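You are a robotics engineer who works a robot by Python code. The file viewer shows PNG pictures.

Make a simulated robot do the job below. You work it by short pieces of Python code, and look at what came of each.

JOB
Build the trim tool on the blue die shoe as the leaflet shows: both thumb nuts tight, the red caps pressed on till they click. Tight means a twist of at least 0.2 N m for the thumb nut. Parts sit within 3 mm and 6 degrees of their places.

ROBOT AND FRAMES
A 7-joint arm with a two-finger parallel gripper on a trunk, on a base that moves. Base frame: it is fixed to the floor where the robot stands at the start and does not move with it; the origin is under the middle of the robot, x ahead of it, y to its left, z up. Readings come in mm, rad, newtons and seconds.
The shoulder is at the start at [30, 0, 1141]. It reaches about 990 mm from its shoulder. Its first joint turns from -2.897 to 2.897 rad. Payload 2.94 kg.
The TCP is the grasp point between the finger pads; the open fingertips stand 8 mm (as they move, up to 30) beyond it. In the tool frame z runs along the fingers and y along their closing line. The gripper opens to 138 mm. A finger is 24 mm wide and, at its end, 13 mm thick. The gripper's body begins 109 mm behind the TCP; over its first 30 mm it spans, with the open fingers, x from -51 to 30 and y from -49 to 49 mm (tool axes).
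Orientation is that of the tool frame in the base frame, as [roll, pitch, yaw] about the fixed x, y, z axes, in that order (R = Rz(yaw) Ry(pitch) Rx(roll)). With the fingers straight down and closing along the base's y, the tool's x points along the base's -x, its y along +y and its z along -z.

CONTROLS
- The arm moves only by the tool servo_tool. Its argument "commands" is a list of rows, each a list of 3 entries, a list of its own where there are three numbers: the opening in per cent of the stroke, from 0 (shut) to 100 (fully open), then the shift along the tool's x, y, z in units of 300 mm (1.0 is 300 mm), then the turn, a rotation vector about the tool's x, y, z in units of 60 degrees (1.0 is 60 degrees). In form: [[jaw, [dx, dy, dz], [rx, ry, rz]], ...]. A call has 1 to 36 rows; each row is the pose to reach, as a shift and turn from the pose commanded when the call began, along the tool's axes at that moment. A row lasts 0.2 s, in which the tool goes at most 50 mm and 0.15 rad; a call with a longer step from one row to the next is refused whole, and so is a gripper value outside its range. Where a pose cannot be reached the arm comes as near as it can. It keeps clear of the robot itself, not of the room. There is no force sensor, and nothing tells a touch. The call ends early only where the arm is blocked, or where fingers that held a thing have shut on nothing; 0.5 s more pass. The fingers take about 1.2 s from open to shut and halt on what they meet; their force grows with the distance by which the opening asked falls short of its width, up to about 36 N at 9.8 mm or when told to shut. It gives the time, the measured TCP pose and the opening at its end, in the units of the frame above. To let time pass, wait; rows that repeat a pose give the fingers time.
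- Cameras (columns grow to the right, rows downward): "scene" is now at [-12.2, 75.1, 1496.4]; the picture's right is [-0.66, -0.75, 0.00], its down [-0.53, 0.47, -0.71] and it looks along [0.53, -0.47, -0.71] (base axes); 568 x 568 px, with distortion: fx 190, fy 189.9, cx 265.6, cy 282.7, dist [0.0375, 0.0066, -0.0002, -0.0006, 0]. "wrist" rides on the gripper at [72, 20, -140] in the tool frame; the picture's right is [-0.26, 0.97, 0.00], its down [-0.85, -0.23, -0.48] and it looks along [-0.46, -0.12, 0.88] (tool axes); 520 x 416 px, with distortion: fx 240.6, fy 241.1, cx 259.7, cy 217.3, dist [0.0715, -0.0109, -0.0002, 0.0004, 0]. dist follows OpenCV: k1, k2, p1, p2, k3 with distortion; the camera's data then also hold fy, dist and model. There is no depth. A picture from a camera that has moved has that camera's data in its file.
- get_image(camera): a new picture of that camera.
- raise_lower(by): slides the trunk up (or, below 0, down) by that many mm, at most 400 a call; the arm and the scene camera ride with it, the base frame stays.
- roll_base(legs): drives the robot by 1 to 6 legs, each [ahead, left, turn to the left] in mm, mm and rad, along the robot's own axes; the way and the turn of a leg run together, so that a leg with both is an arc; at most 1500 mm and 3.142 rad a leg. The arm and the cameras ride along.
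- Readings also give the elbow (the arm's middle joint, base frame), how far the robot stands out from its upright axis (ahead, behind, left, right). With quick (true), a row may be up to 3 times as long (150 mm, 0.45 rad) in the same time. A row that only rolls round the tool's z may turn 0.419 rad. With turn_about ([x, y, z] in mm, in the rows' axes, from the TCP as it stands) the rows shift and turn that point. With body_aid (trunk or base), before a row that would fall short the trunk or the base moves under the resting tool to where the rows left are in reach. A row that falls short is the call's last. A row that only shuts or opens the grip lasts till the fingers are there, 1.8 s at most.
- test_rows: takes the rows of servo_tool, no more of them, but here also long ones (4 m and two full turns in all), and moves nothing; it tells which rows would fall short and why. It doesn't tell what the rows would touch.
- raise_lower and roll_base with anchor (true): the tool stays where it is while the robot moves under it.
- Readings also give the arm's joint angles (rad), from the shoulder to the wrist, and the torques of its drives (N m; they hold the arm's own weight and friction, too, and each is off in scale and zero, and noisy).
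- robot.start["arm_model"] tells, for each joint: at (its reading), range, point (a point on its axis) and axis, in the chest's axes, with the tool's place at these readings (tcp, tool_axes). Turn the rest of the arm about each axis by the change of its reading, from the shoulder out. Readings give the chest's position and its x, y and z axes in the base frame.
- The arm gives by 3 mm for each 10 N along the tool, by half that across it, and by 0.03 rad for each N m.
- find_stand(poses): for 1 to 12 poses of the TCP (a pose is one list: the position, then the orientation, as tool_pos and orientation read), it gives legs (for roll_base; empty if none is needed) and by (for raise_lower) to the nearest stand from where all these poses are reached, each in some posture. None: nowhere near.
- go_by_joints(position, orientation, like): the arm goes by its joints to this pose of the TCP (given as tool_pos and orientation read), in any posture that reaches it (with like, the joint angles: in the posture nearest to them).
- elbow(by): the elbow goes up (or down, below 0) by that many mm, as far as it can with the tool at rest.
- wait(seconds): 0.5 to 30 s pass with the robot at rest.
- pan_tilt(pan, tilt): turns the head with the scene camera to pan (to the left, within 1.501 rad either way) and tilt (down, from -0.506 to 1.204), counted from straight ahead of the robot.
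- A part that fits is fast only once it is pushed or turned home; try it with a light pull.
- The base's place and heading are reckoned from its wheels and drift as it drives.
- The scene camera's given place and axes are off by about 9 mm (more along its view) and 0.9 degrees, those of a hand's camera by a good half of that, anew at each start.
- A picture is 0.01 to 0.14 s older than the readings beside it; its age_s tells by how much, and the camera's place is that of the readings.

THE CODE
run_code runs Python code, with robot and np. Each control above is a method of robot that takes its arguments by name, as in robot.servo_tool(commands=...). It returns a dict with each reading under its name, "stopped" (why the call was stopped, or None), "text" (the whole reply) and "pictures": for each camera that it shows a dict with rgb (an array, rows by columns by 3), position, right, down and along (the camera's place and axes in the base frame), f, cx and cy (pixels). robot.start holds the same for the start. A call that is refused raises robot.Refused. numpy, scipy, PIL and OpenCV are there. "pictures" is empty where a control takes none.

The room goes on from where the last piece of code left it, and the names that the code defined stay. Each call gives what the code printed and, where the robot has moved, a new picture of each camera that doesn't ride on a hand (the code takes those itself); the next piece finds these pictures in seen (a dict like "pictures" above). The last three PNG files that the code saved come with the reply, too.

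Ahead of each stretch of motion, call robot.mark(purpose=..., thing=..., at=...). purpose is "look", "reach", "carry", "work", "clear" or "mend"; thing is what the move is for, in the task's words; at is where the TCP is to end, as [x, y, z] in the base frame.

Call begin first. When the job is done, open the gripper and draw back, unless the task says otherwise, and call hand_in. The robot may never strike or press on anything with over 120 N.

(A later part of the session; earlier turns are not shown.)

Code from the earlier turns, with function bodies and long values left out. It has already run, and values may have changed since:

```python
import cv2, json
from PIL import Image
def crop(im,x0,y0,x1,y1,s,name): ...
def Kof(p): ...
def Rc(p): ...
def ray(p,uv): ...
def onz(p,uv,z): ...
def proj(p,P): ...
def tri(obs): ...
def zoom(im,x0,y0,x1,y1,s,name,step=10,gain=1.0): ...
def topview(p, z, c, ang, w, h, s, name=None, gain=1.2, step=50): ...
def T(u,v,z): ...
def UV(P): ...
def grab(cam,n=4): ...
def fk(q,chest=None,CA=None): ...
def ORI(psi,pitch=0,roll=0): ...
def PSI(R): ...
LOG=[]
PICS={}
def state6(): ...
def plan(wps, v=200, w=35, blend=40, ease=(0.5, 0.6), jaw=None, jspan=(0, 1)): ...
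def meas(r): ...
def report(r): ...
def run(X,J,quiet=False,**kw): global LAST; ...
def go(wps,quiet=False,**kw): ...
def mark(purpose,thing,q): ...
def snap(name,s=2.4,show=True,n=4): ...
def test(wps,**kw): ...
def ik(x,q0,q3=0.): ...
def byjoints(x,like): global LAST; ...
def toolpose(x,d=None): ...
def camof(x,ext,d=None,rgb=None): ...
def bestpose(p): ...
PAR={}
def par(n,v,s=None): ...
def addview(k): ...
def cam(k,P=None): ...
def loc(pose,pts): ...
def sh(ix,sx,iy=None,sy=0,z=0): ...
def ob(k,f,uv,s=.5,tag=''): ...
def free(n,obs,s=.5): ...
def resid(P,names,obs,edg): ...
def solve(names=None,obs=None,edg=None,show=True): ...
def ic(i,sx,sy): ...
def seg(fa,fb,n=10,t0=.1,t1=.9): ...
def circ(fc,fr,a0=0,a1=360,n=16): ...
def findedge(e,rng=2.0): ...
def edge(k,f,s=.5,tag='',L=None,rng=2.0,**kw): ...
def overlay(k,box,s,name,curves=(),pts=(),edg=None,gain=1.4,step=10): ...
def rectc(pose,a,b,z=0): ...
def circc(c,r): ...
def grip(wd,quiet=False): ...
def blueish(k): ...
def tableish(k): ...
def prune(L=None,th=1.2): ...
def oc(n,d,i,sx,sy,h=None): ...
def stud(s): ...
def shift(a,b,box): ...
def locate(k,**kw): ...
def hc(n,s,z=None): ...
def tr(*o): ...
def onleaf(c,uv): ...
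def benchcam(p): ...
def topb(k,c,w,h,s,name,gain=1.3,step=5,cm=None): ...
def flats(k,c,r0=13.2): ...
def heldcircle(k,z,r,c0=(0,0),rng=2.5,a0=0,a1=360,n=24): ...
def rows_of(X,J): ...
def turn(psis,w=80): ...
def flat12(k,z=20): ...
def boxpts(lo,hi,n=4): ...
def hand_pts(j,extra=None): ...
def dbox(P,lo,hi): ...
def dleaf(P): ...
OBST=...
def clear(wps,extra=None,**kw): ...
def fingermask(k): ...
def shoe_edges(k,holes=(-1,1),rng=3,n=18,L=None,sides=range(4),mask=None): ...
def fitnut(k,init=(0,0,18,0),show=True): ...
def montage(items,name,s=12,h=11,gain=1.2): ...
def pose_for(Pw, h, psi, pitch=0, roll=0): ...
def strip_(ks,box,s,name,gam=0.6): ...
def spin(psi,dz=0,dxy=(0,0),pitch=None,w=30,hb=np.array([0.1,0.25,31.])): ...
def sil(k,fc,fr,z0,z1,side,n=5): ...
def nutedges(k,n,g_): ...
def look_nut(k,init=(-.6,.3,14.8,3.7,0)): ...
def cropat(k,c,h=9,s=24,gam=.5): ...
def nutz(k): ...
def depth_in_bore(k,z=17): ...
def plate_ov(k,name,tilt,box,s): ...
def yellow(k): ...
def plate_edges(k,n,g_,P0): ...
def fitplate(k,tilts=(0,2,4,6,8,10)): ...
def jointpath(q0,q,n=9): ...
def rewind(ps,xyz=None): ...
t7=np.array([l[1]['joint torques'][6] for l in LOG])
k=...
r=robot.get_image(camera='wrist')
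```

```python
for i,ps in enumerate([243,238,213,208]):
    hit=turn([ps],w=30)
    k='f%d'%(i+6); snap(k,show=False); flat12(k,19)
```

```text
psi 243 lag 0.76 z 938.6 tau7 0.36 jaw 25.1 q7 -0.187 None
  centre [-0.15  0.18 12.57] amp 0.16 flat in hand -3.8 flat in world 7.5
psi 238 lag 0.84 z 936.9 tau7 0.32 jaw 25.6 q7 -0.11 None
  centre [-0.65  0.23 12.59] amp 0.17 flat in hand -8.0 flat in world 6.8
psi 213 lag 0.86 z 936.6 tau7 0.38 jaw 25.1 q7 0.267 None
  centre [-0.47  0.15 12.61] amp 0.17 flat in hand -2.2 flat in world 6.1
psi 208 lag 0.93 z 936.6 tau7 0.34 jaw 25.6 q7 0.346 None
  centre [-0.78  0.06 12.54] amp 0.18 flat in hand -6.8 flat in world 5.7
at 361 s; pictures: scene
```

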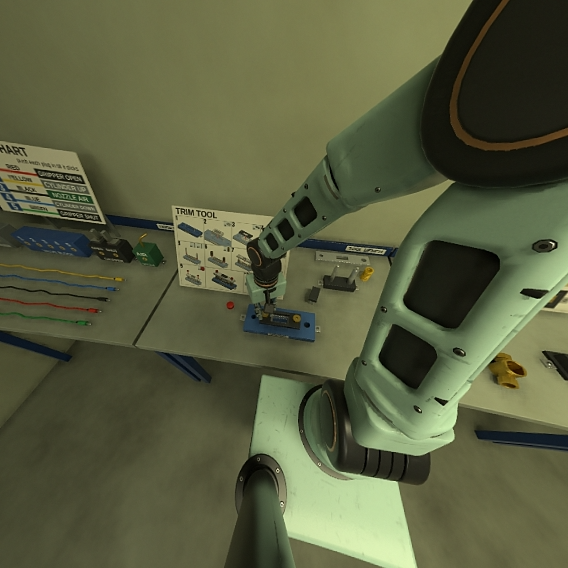

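```python
mark('reach','right thumb nut',(46.0,-23.3,937.3))
grip(38,quiet=True)
x=state6()
wps=[(x[0],x[1],972,212),(46.0,-23.3,972,258),(46.0,-23.3,937.3,264.2)]
t=test(wps,blend=18); print(t['text'][:200])
r=go(wps,v=130,w=40,blend=18)
snap('g0'); locate('g0'); flat12('g0',19); print(depth_in_bore('g0',19)); fitplate('g0',(0,1))
```

```text
11 every row is in reach 
every row is in reach
t 364.4 stopped None jaw 37.8 
 cmd  [ 46.  -23.3 937.3 264.2   0.    0. ] 
 meas [ 46.38 -23.64 937.5  264.39  -0.06  -0.03] 
 fk   [ 45.62 -21.97 936.73 264.3    0.05  -0.12] 
 q [0.274, 0.145, 0.585, 2.491, -0.154, 0.536, -1.037] tau [0.51, -12.11, 1.39, -4.04, 0.14, 0.03, 0.07] 
 chest [70.9, -359.0, 1140.6] elbow [ 132.4  -210.25 1496.3 ]
g0 n 32 tool [ 46.69 -22.43 937.14] [264.36   0.03  -0.07] d [ 0.68 -0.09  0.1  -0.   -0.03  0.03] true-cmd [ 0.69  0.87 -0.16]
  centre [-0.34  0.5  12.75] amp 0.15 flat in hand 1.6 flat in world 22.8
(1.1, 4.52)
g0 n 24 [ -8.78 -23.16 901.41  -0.18  -0.11  -0.47] top at L stud 901.0, at R stud 901.8, underside at pivot 893.0
at 364 s; pictures: scene, w_g0.png
```

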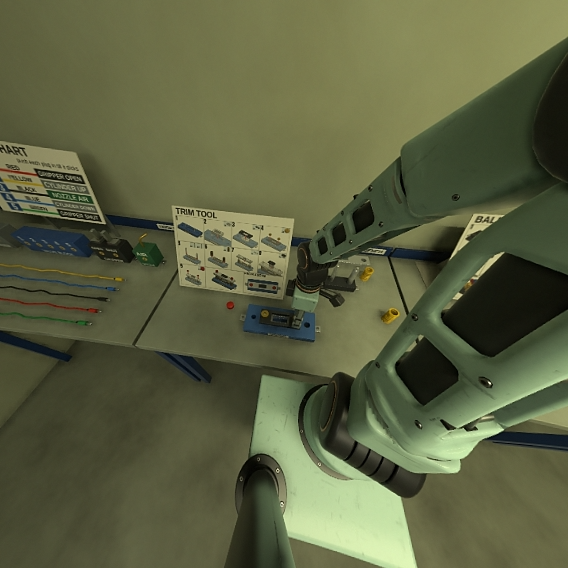

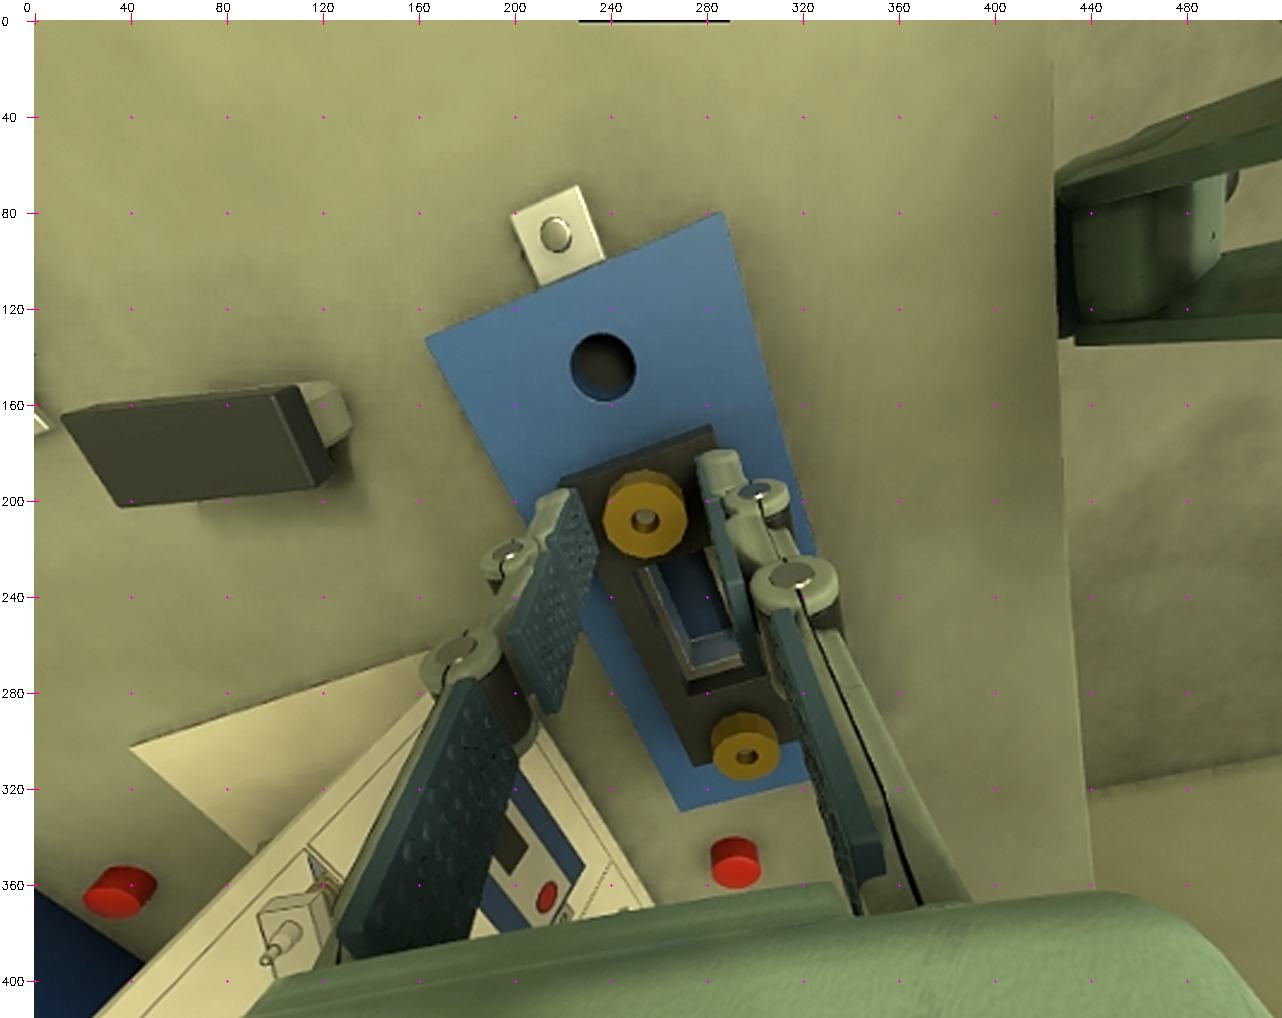

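```python
mark('work','right thumb nut',state6())
r=grip(0,quiet=True); print(r['gripper_width'],r['joint torques'][6])
snap('g1',show=False); flat12('g1',19)
for i,ps in enumerate([256,248,226]):
    hit=turn([ps],w=30)
    k='g%d'%(i+2); snap(k,show=False); flat12(k,19)
```

```text
25.0 0.08
  centre [-0.45  0.16 12.58] amp 0.16 flat in hand -0.4 flat in world 24.8
psi 256 lag 0.37 z 937.6 tau7 0.25 jaw 25.0 q7 -0.906 None
  centre [-0.33 -0.   12.68] amp 0.14 flat in hand -1.5 flat in world 17.9
psi 248 lag 0.69 z 937.6 tau7 0.35 jaw 25.0 q7 -0.777 None
  centre [-0.09  0.06 12.65] amp 0.17 flat in hand -2.5 flat in world 11.2
psi 226 lag 0.17 z 937.8 tau7 0.21 jaw 25.7 q7 -0.398 None
  centre [ 0.08 -0.06 12.57] amp 0.19 flat in hand 6.6 flat in world 9.6
at 369 s; pictures: scene
```

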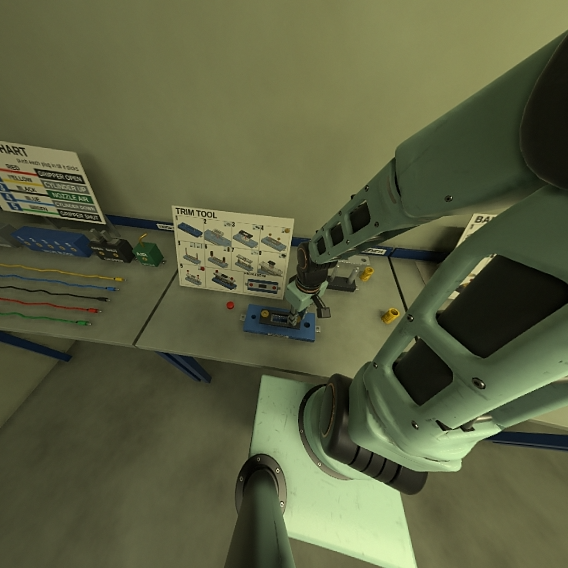

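```python
for i,ps in enumerate([214,183]):
    hit=turn([ps],w=25)
    k='g%d'%(i+5); snap(k,show=False); flat12(k,19)
snap('g6'); locate('g6'); fitplate('g6',(0,1))
print(OBST)
```

```text
psi 214 lag 0.72 z 937.7 tau7 0.36 jaw 25.4 q7 -0.202 None
  centre [-0.21 -0.02 12.6 ] amp 0.14 flat in hand -1.8 flat in world 6.5
psi 183 lag 0.77 z 937.8 tau7 0.37 jaw 25.4 q7 0.309 None
  centre [-0.54  0.02 12.6 ] amp 0.16 flat in hand -2.4 flat in world 6.1
g6 n 52 tool [ 46.17 -23.26 937.03] [183.78  -0.14   0.01] d [ 0.45 -0.52 -0.07 -0.01 -0.02  0.02] true-cmd [ 0.17  0.04 -0.27]
g6 n 46 [ -8.73 -23.54 902.12  -0.14   0.69   0.32] top at L stud 902.4, at R stud 901.8, underside at pivot 893.2
{'leaflet': <function dleaf at 0x7f3391439260>, 'wall': <function <lambda> at 0x7f3391439300>, 'rail': <function <lambda> at 0x7f3391439580>, 'pilS': <function <lambda> at 0x7f3391438fe0>, 'pilL': <function <lambda> at 0x7f3391438cc0>, 'punch': <function <lambda> at 0x7f3391439120>, 'sprA': <function <lambda> at 0x7f33914391c0>, 'sprB': <function <lambda> at 0x7f3391438c20>, 'rack': <function <lambda> at 0x7f3391438f40>, 'tool': <function <lambda> at 0x7f3391438ea0>}
at 371 s; pictures: scene, w_g6.png
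```

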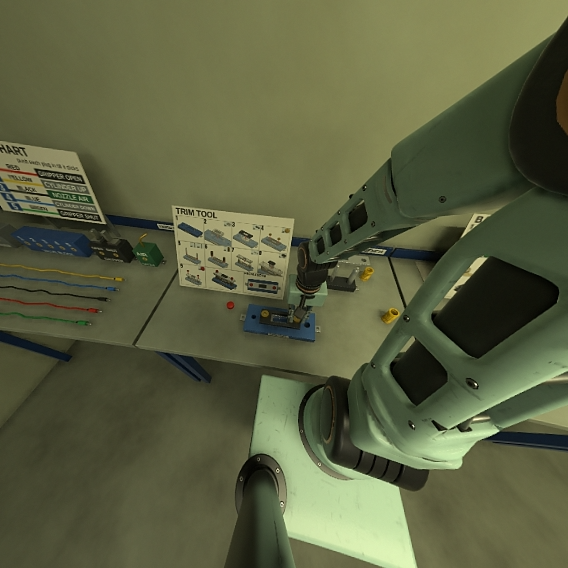

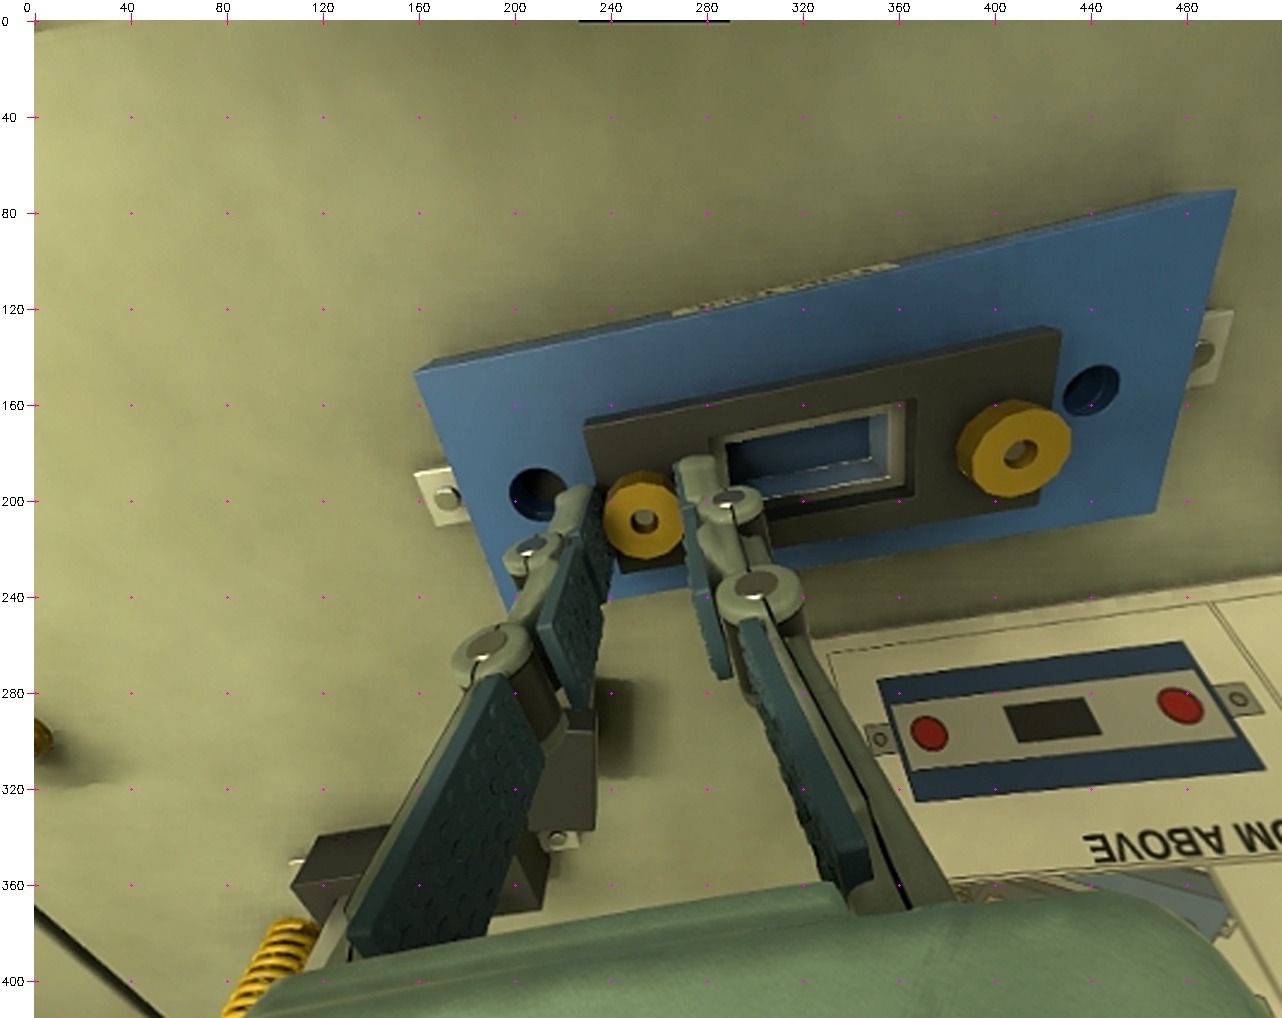

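```python
import os
print(' | '.join('%s %s'%(k,np.round(p['cmd'][:4]).astype(int).tolist()) for k,p in PICS.items() if 'cmd' in p and 'd_'+k in PAR))
print([k for k in PAR if not k.startswith('d_')])
```

```text
a1 [235, -130, 1085, 190] | a2 [0, -5, 1020, 195] | a3 [-180, 40, 1045, 205] | W1 [445, -240, 1149, 180] | a4 [-339, -22, 950, 182] | a5 [-344, -20, 898, 182] | a6 [-8, -23, 932, 270] | a7 [-9, -23, 910, 270] | b1 [256, -57, 922, 241] | b3 [-8, -23, 950, 270] | b4 [-9, -23, 924, 270] | c1 [258, 58, 918, 333] | c3 [46, -23, 952, 362] | c4 [45, -23, 936, 362] | c5 [45, -23, 936, 182] | c6 [45, -23, 936, 38] | c7 [45, -23, 936, 368] | c8 [45, -23, 936, 38] | c9 [45, -23, 936, 38] | c10 [45, -23, 936, 120] | d1 [35, 322, 1000, 272] | d2 [9, 321, 892, 269] | d3 [-62, -23, 952, 392] | d4 [-62, -23, 937, 392] | d5 [-62, -21, 945, 392] | d6 [-63, -21, 941, 392] | d7 [-63, -22, 940, 392] | d8 [-63, -22, 937, 392] | d9 [-60, -23, 937, 272] | d10 [-60, -22, 945, 272] | d11 [-60, -22, 939, 272] | d12 [-61, -22, 941, 272] | d13 [-61, -24, 943, 232] | c11 [45, -23, 936, 235] | d14 [-62, -21, 951, 362] | d15 [-62, -21, 947, 362] | d16 [-62, -22, 945, 362] | d17 [-62, -21, 940, 362] | d18 [-62, -21, 934, 362] | d19 [-60, -21, 934, 317] | d20 [-60, -24, 934, 232] | d21 [-62, -23, 940, 385] | d22 [-62, -23, 937, 297] | d23 [-62, -23, 937, 57] | d24 [-62, -23, 937, 60] | d25 [-62, -23, 937, 387] | d26 [-62, -23, 937, 57] | d27 [-62, -23, 937, 400] | d28 [-62, -23, 926, 403] | d29 [-62, -23, 930, 398] | d30 [-62, -22, 940, 397] | d31 [-62, -23, 940, 390] | d32 [-62, -22, 942, 390] | d33 [-62, -22, 942, 398] | e1 [-85, -112, 891, 270] | e2 [46, -23, 936, 60] | e3 [46, -23, 936, 200] | e4 [46, -23, 936, 280] | e5 [46, -23, 936, 365] | e6 [46, -23, 936, 445] | e7 [-85, -112, 918, 360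] | e8 [-62, -23, 952, 395] | e9 [-62, -24, 938, 395] | e10 [-62, -24, 938, 45] | e11 [-62, -24, 938, 45] | e12 [-62, -24, 938, 45] | f3 [-62, -24, 938, 275] | g0 [46, -23, 937, 264] | g6 [46, -23, 937, 183]
['ext', 'shoe', 'sdim', 'nut2top', 'nut1top', 'stripL', 'leafBR', 'lf1', 'lf2', 'scrL', 'scrR', 'fing', 'sh_h', 'ins', 'idim', 'fing80', 'rh', 'gscr', 'ins2', 'ih', 'ins1', 'stud', 'strip', 'tdim', 'th', 'fing70', 'strip2', 'rackFRbot', 'rackFL', 'rn', 'sprA', 'rs', 'fing42', 'tmp', 'tpL', 'leafBack', 'hn', 'stL', 'stR', 'nsh', 'hh', 'pl']
at 371 s; pictures: none, as the robot has not moved
```

```python
print(os.getcwd()); im=Image.open('leaf.png'); print(im.size); im.save('leaf2.png')
```

```text
/workdir/runs/start0
(1560, 1248)
at 371 s; pictures: leaf2.png
```

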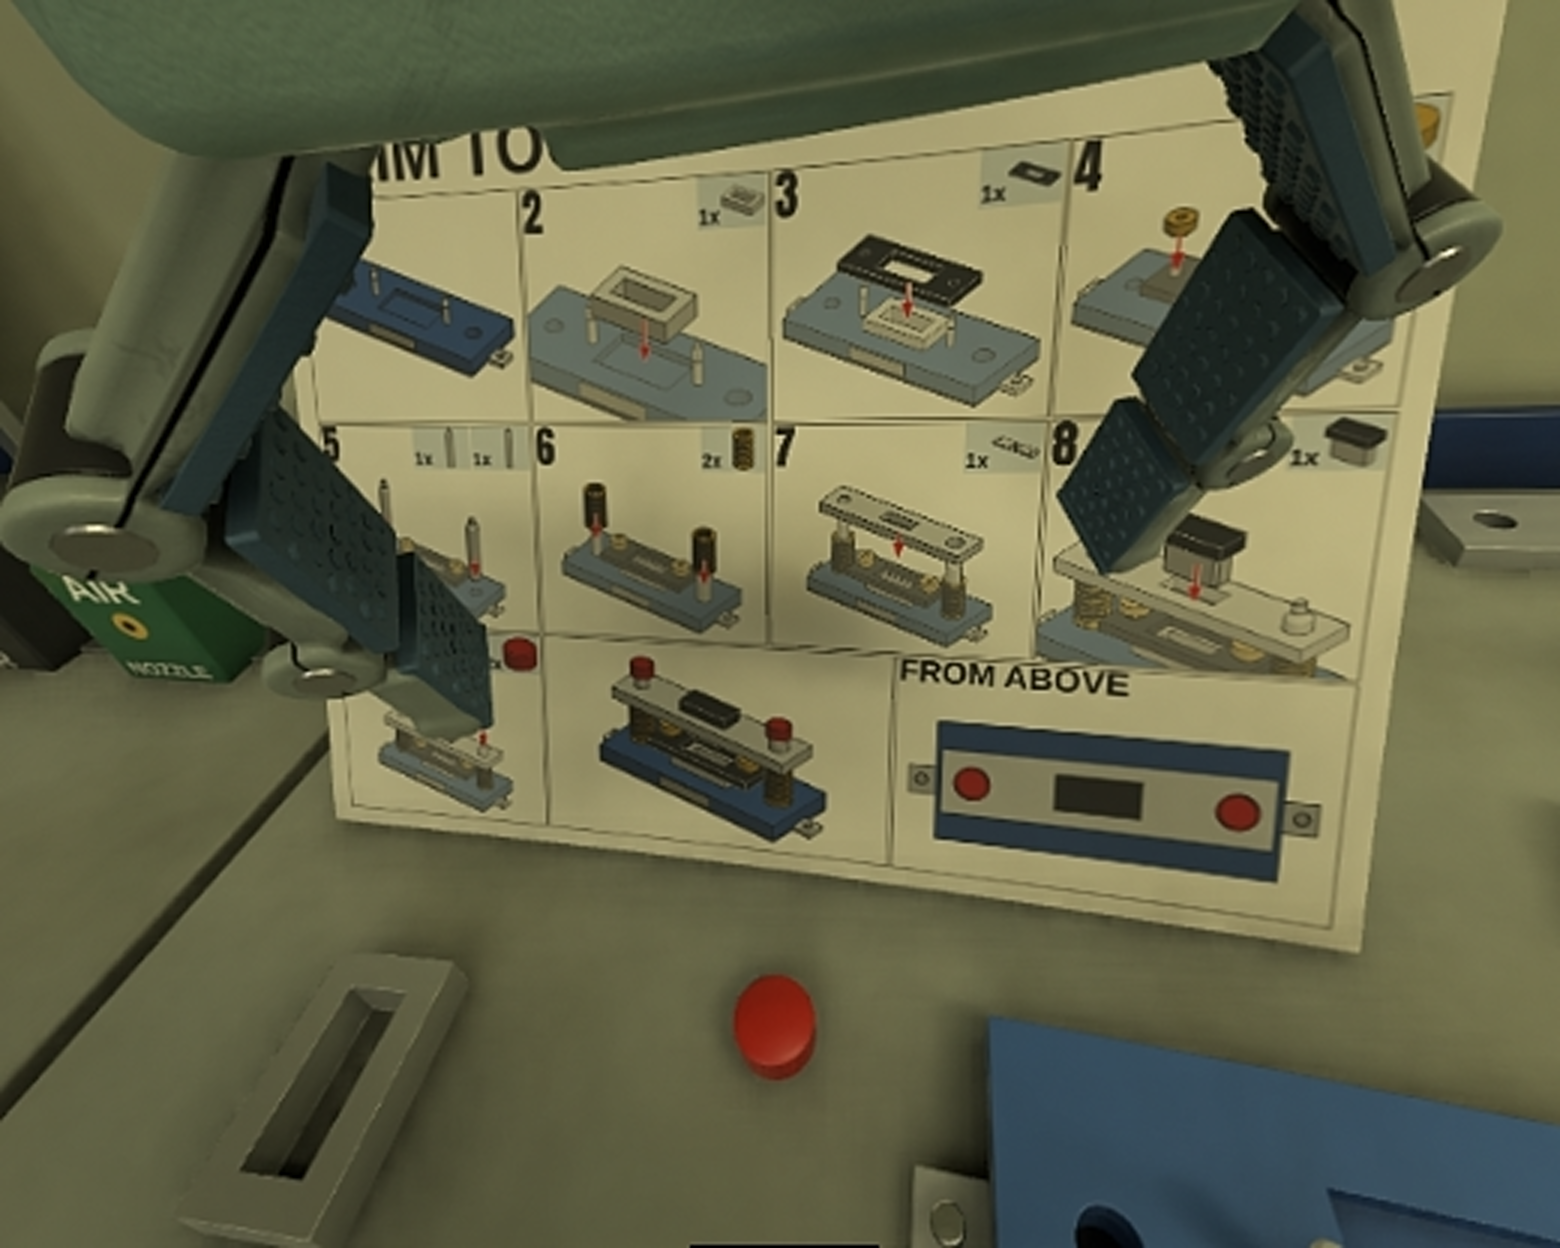

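```python
def crops(P,keys,name,h=45,s=4,gain=1.4,ncol=4):
    T_=[]
    for k in keys:
        c=cam(k); d=np.array(P)-c['position']
        if d@c['along']<=20: continue
        q=proj(c,P)[0].round().astype(int)
        if not(-10<=q[0]<530 and -10<=q[1]<400): continue
        im=cv2.copyMakeBorder(c['rgb'],h+20,h+20,h+20,h+20,cv2.BORDER_CONSTANT)[q[1]+20:q[1]+2*h+20,q[0]+20:q[0]+2*h+20]
        im=np.clip(cv2.resize(im,None,fx=s,fy=s,interpolation=cv2.INTER_CUBIC)*float(gain),0,255).astype(np.uint8); cv2.putText(im,'%s %d,%d d%d'%(k,q[0],q[1],np.linalg.norm(d)),(3,14),0,.5,(255,255,255),1); T_.append(im)
    while len(T_)%ncol: T_.append(T_[0]*0)
    Image.fromarray(np.vstack([np.hstack(T_[i:i+ncol]) for i in range(0,len(T_),ncol)])).save(name)
crops([212,186,935],['a1','a2','W1','a6','b1','b3','c1','c3','c6','c10','d1','d2','d3','e2','e4','e6','e7','g0'],'z.png',h=70,s=3)
```

```text
at 371 s; pictures: z.png
```

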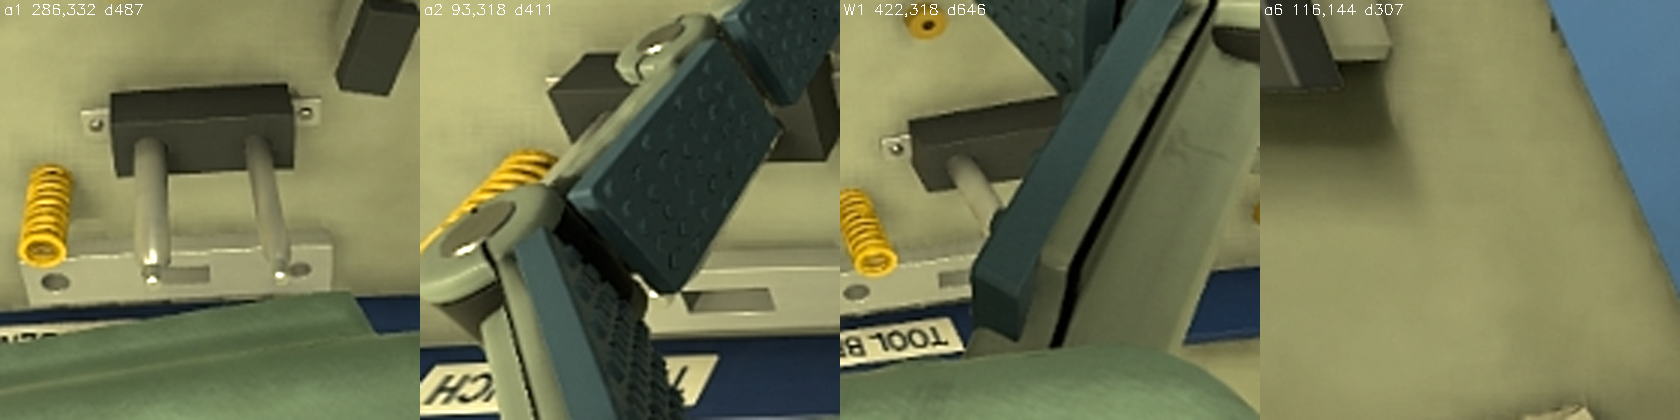

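View /workdir/runs/start0/w_d1.png

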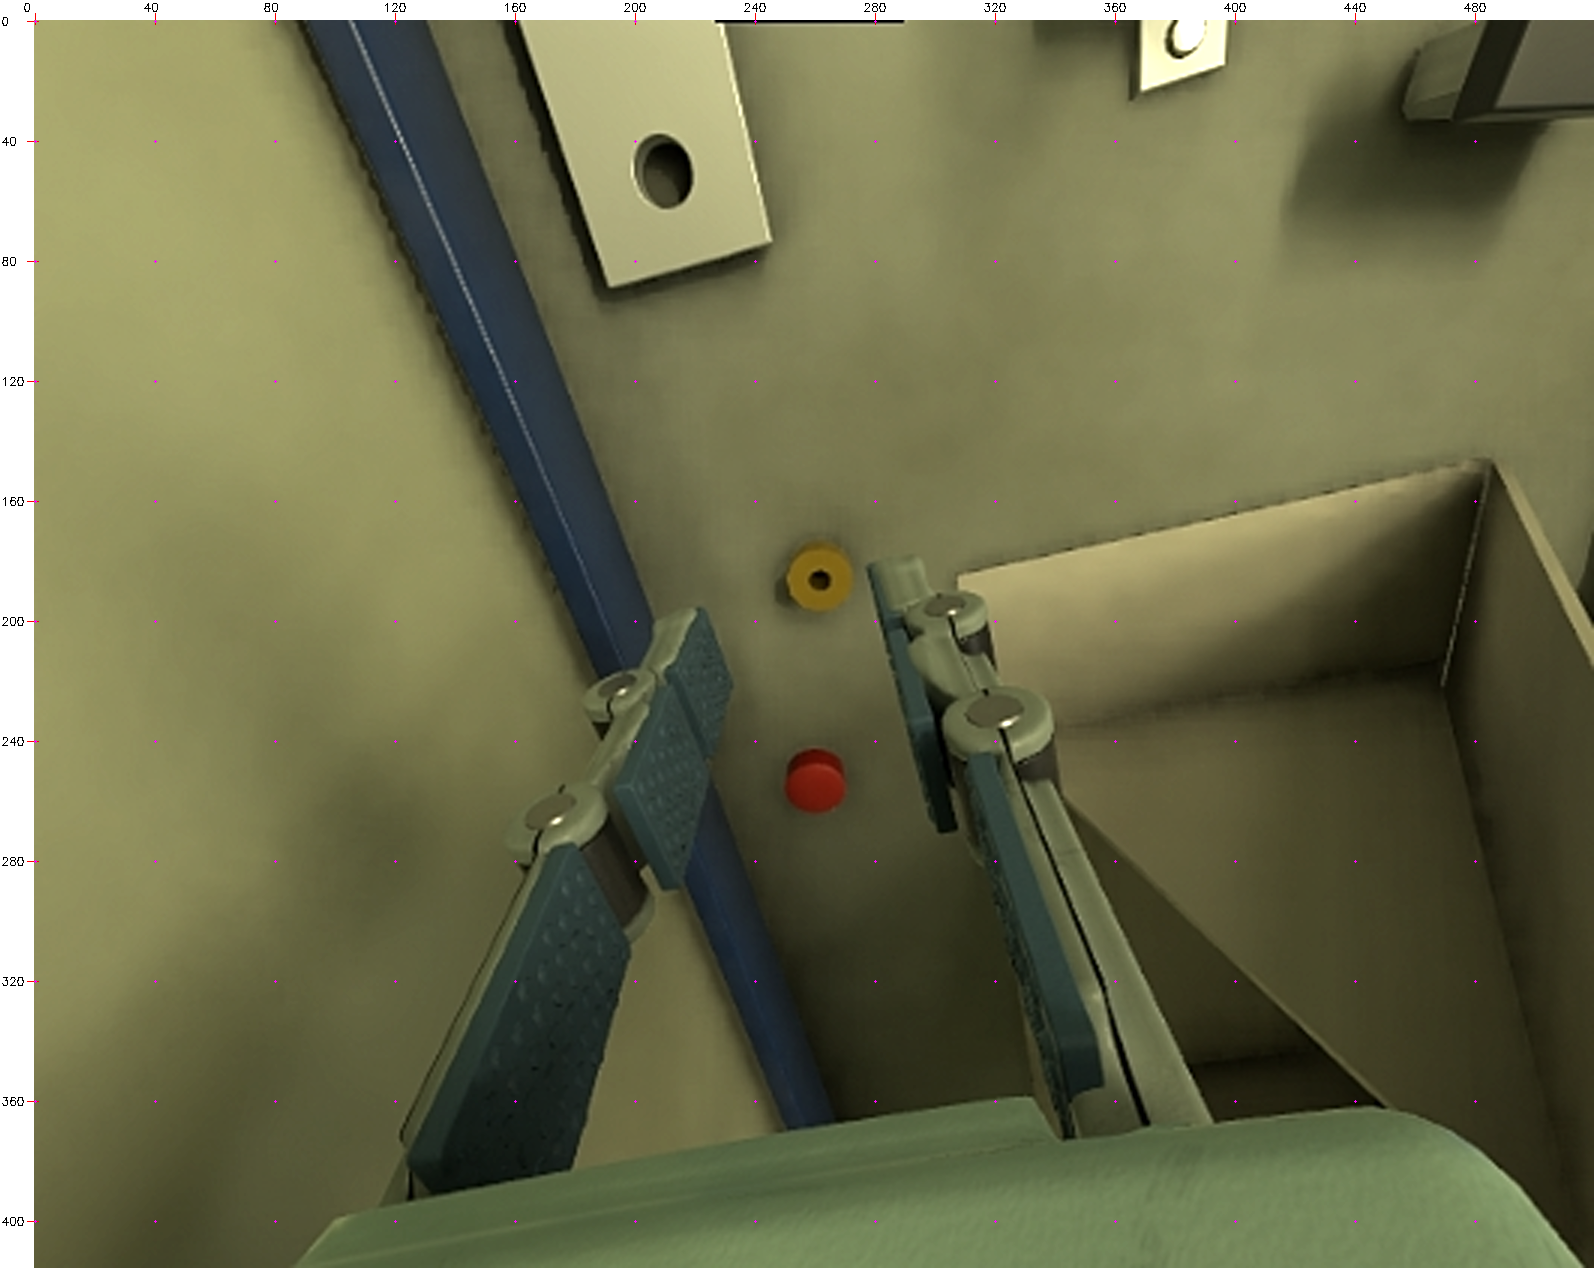

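View /workdir/runs/start0/w_a1.png

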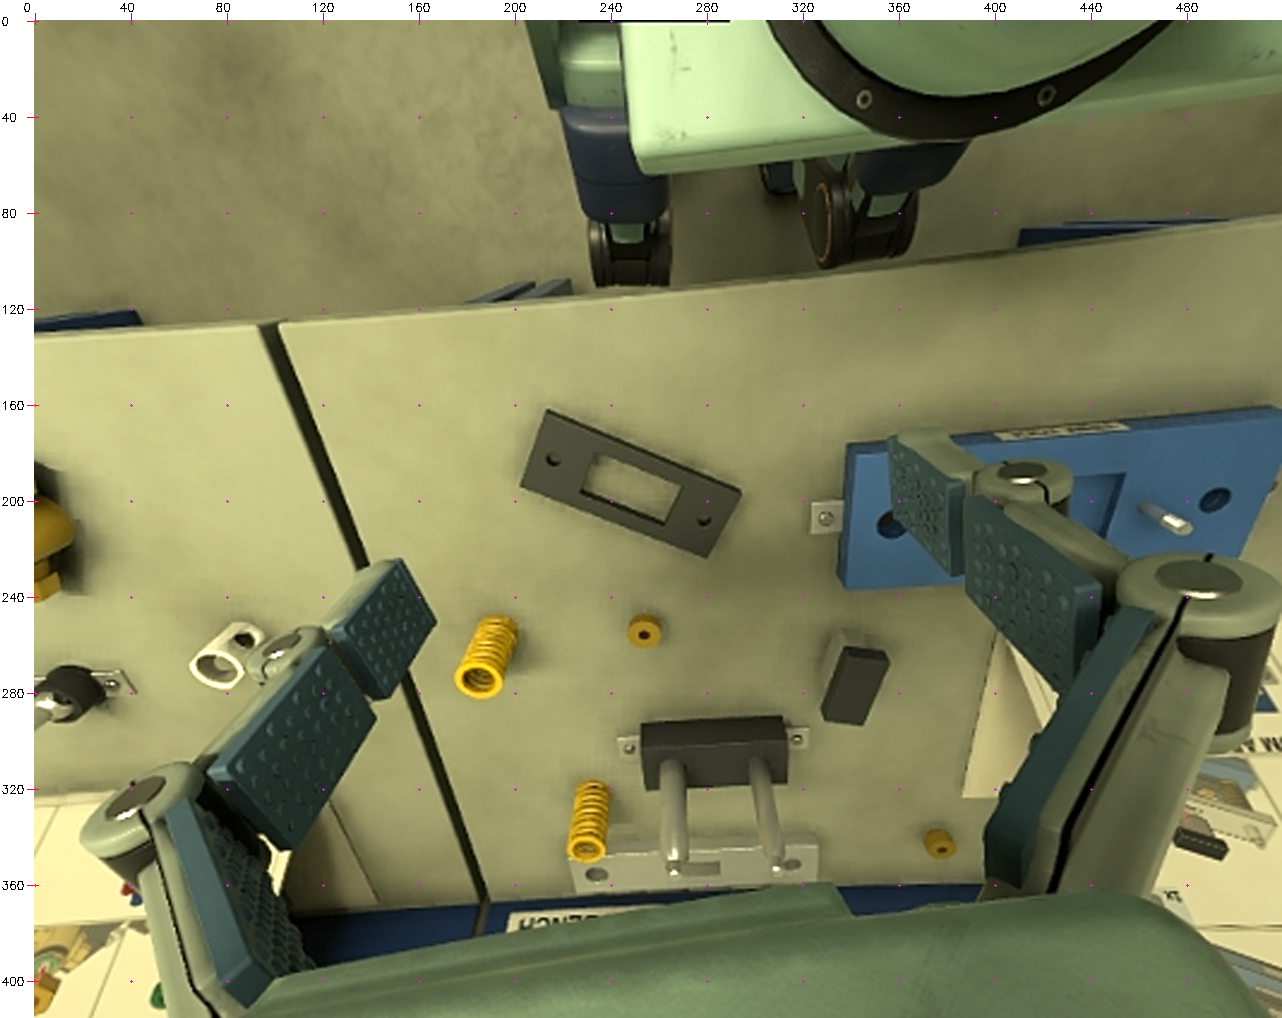

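```python
mark('reach','thin guide pillar',(177.6,186,955))
grip(42,quiet=True)
x=state6()
wps=[(x[0],x[1],990,185),(160,120,1025,195),(177.6,178,1022,195)]
t=test(wps,blend=[25,50]); clear(wps,blend=[25,50])
r=go(wps,v=200,blend=[25,50])
snap('h1'); addview('h1')
```

```text
11 every row is in reach 
clearance {'pilS': (15, [174.0, 167.0, 1022.0, 195.0]), 'pilL': (24, [178.0, 178.0, 1022.0, 195.0]), 'tool': (0, [46.0, -23.0, 937.0, 183.0])}
t 374.5 stopped None jaw 42.3 
 cmd  [ 177.6  178.  1022.   195.     0.     0. ] 
 meas [ 179.6   177.57 1021.4   194.77   -0.29   -0.15] 
 fk   [ 178.65  177.96 1021.06  194.64   -0.18   -0.07] 
 q [0.342, 0.398, 0.291, 1.782, -0.134, 0.984, -0.258] tau [0.19, -22.35, 1.74, -6.09, 0.01, 0.03, 0.1] 
 chest [71.0, -359.1, 1140.6] elbow [ 173.93 -132.16 1459.  ]
at 375 s; pictures: scene, w_h1.png
```

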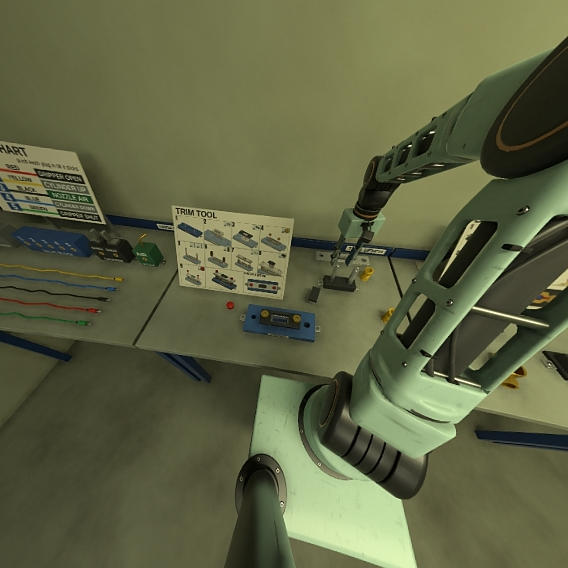

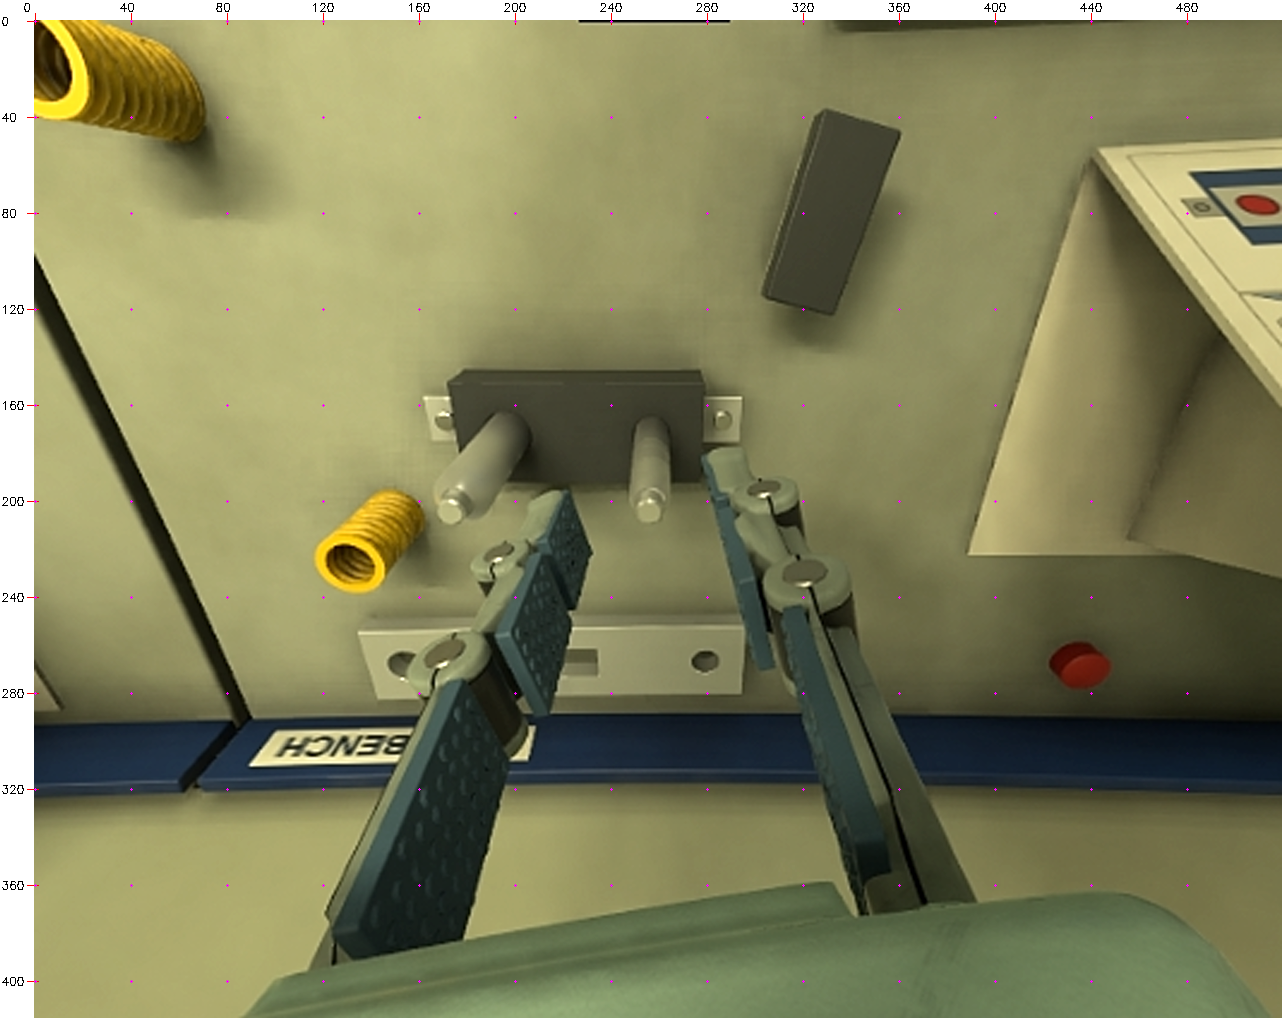

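```python
print(PICS['h1']['x'])
print('tips',tr(('h1',(255.5,204)),('a1',(309,353.3))),tr(('h1',(172.7,204.3)),('a1',(266,354.6))))
print('screws',tr(('h1',(286.3,166.2)),('a1',(317.5,299.3))),tr(('h1',(170.3,166.3)),('a1',(247.5,303))))
zoom(PICS['h1']['rgb'],155,138,300,218,10,'z.png',10,1.3)
zoom(PICS['a1']['rgb'],215,280,335,370,12,'z1.png',10,1.3)
```

```text
[ 179.05  177.4  1021.66  194.73   -0.2    -0.09]
tips (array([177.97, 187.91, 972.88]), [0.16, 0.16]) (array([249.01, 188.21, 971.91]), [0.28, 0.28])
screws (array([140.93, 187.31, 863.29]), [0.18, 0.18]) (array([285.68, 186.88, 863.33]), [0.38, 0.38])
at 375 s; pictures: z.png, z1.png
```

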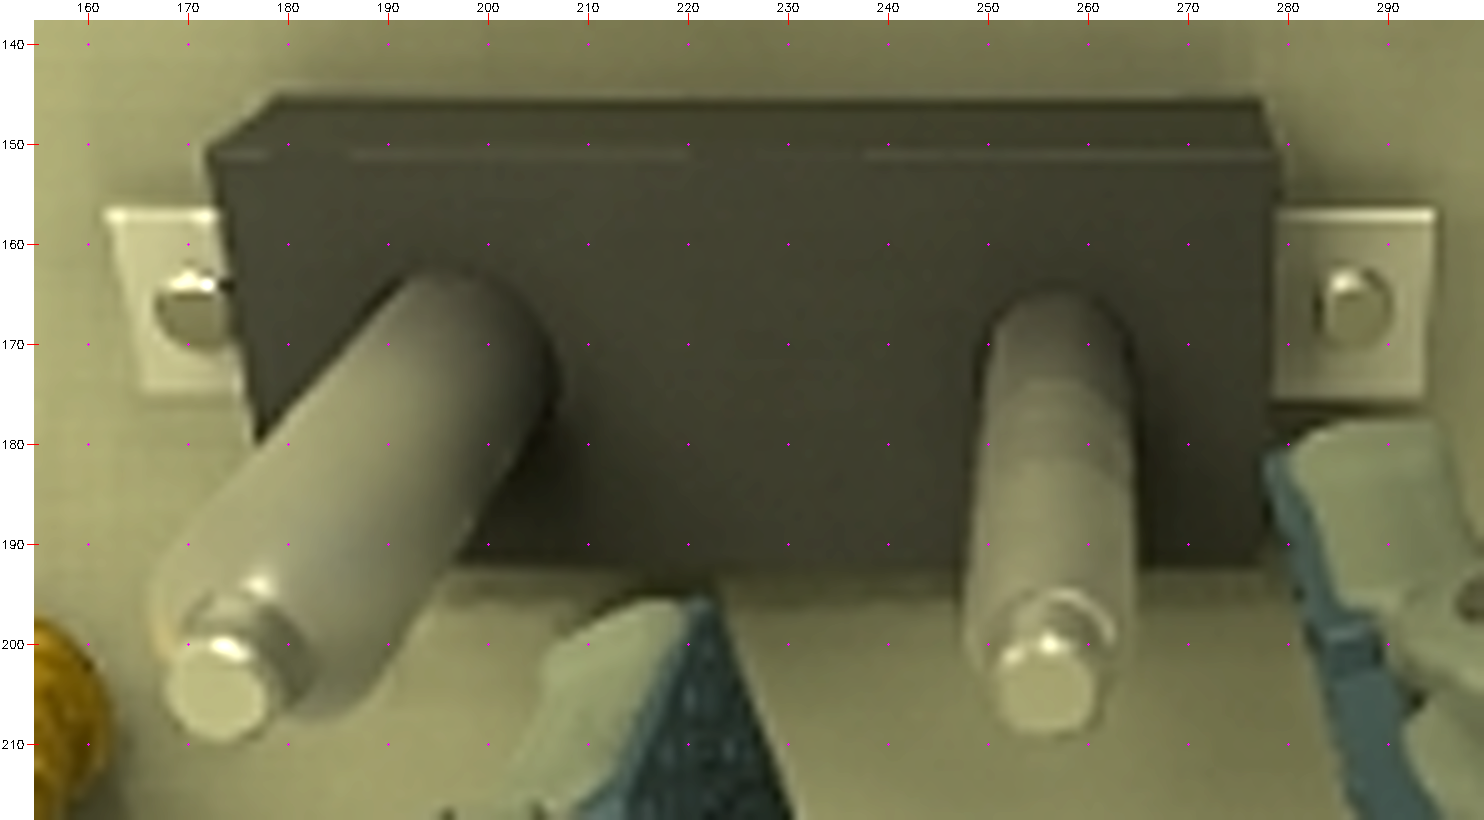

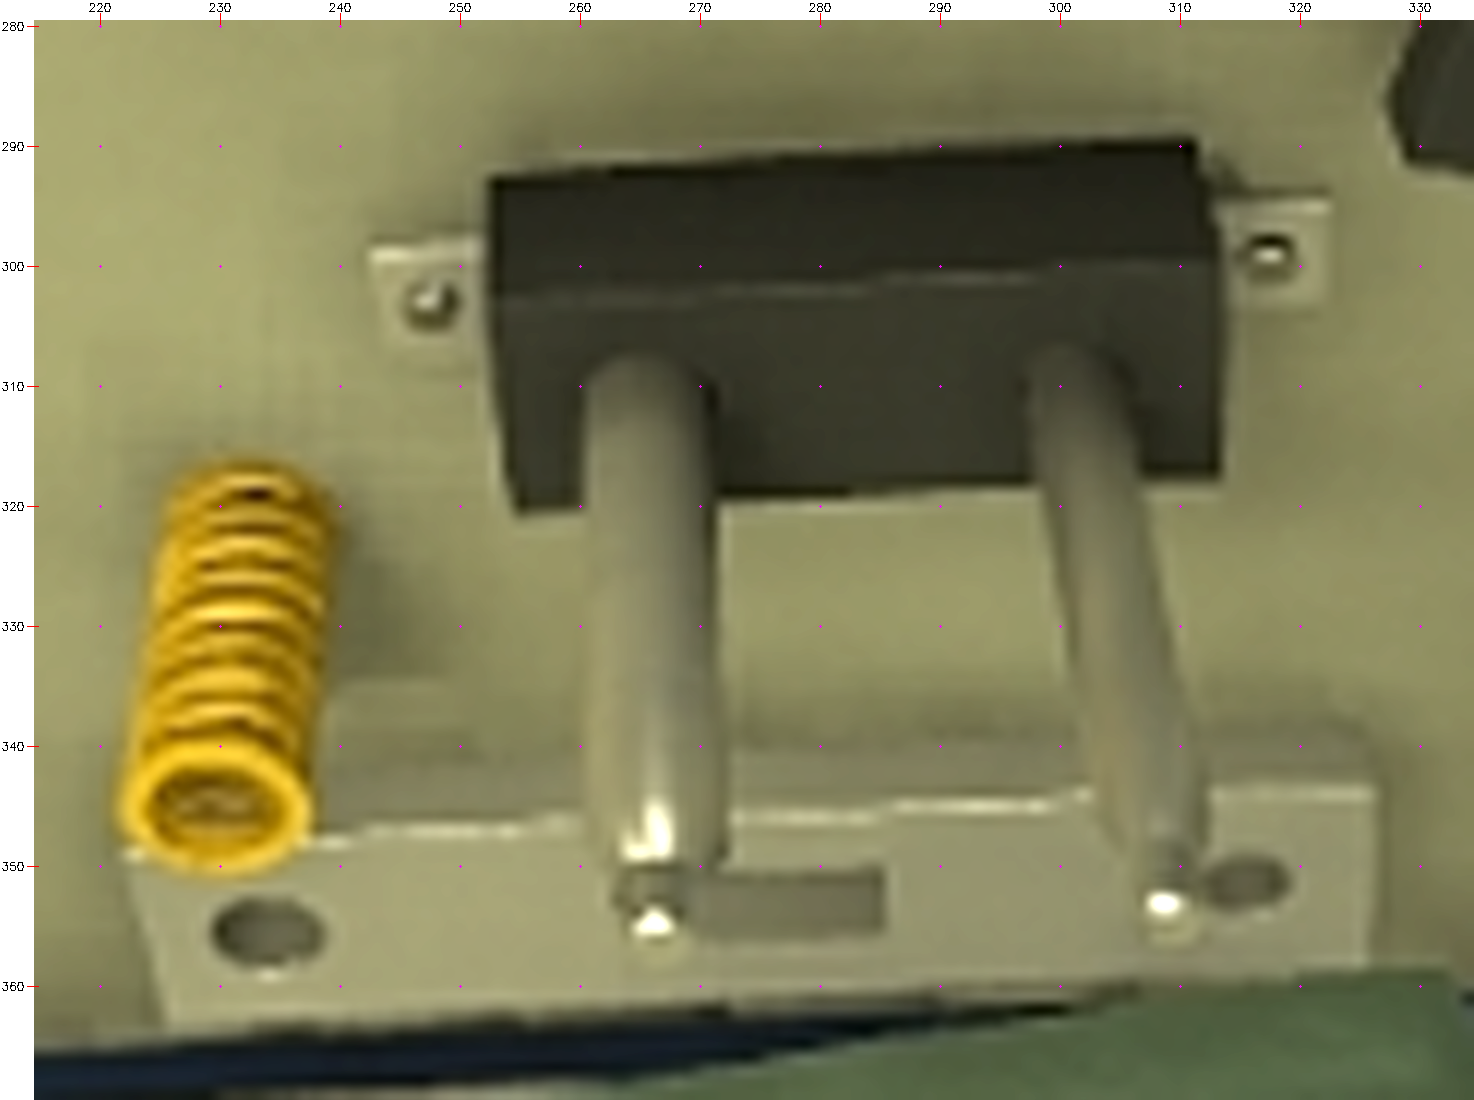

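```python
par('rack',[213.3,187,888,0]); par('rkd',[60,25,29]); par('pS',[178.3,187,7.5]); par('pL',[248.5,187,10]); par('ptop',[976,4.2])
O=[];
def o_(k,f,uv,s=.5): O.append((k,f,np.array(uv,float),s,''))
rc=lambda sx,sy,b=0:(lambda P:loc(P['rack'],[sx*P['rkd'][0],sy*P['rkd'][1],-b*P['rkd'][2]]))
o_('h1',rc(1,-1),(171.6,151));o_('h1',rc(-1,-1),(279.2,151));o_('h1',rc(1,-1,1),(178.8,145.1));o_('h1',rc(-1,-1,1),(277.3,145.5));o_('h1',rc(-1,1),(277.6,192.2))
o_('a1',rc(1,-1,1),(252.3,292.6));o_('a1',rc(-1,-1,1),(311.3,289.3));o_('a1',rc(1,1),(254.4,320.8));o_('a1',rc(-1,1),(313.3,317.6));o_('a1',rc(1,-1),(252.5,303));o_('a1',rc(-1,-1),(313.6,299.5))
tp=lambda n:(lambda P:np.r_[P[n][:2],P['ptop'][0]])
o_('h1',tp('pS'),(255.7,204.7));o_('h1',tp('pL'),(172.9,205));o_('a1',tp('pS'),(309.1,354.6));o_('a1',tp('pL'),(266.2,356.3))
N=['rack','rkd','pS','pL','ptop','d_h1']; solve(N,O,[])
L=[]
for k in('h1','a1'):
    for n in('pS','pL'):
        for s_ in(-1,1): edge(k,sil(k,lambda P,n=n:P[n][:2],lambda P,n=n:P[n][2],893,945,s_,8),L=L,rng=1.5)
for n in('pS','pL'): edge('h1',circ(tp(n),lambda P:P['ptop'][1],-30,210,10),L=L,rng=1.2)
solve(N,O,L); prune(L,.8); solve(N,O,L); ORK,LRK=O,L
overlay('h1',(155,138,300,218),10,'z.png',curves=[rectc(PAR['rack'],*PAR['rkd'][:2])]+[circ(lambda P:np.r_[P[n][:2],z],lambda P:P[n][2],0,359,40)(PAR) for n in('pS','pL') for z in (888,955)],edg=L)
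```

```text
rms 0.284
  rack [212.83 187.85 885.92  -0.17] +- [0.34 0.86 1.01 0.25]
  rkd [59.94 24.9  27.06] +- [0.31 0.38 1.04]
  pS [178.02 187.66   7.5 ] +- [   0.45    0.95 1000.  ]
  pL [248.19 187.56  10.  ] +- [   0.55    0.94 1000.  ]
  ptop [974.98   4.2 ] +- [   0.92 1000.  ]
  d_h1 [ 0.1   0.01 -0.03  0.01 -0.    0.  ] +- [0.33 0.45 0.43 0.08 0.08 0.08]
rms 0.483
  rack [212.83 187.75 886.    -0.17] +- [0.29 0.85 1.   0.25]
  rkd [59.91 24.88 27.05] +- [0.31 0.38 1.04]
  pS [177.95 187.17   7.99] +- [0.21 0.75 0.12]
  pL [248.02 187.2   10.4 ] +- [0.25 0.73 0.12]
  ptop [975.46   4.08] +- [0.75 0.11]
  d_h1 [ 0.09 -0.02 -0.16  0.   -0.02  0.  ] +- [0.24 0.44 0.42 0.08 0.07 0.08]
rms 0.406
  rack [212.82 187.73 886.01  -0.17] +- [0.29 0.85 1.   0.25]
  rkd [59.9  24.87 27.05] +- [0.31 0.38 1.04]
  pS [177.93 187.09   7.98] +- [0.21 0.75 0.12]
  pL [247.95 187.12  10.41] +- [0.25 0.73 0.12]
  ptop [975.57   4.08] +- [0.76 0.11]
  d_h1 [ 0.08 -0.03 -0.2   0.   -0.02  0.  ] +- [0.24 0.44 0.43 0.08 0.07 0.08]
at 375 s; pictures: z.png
```

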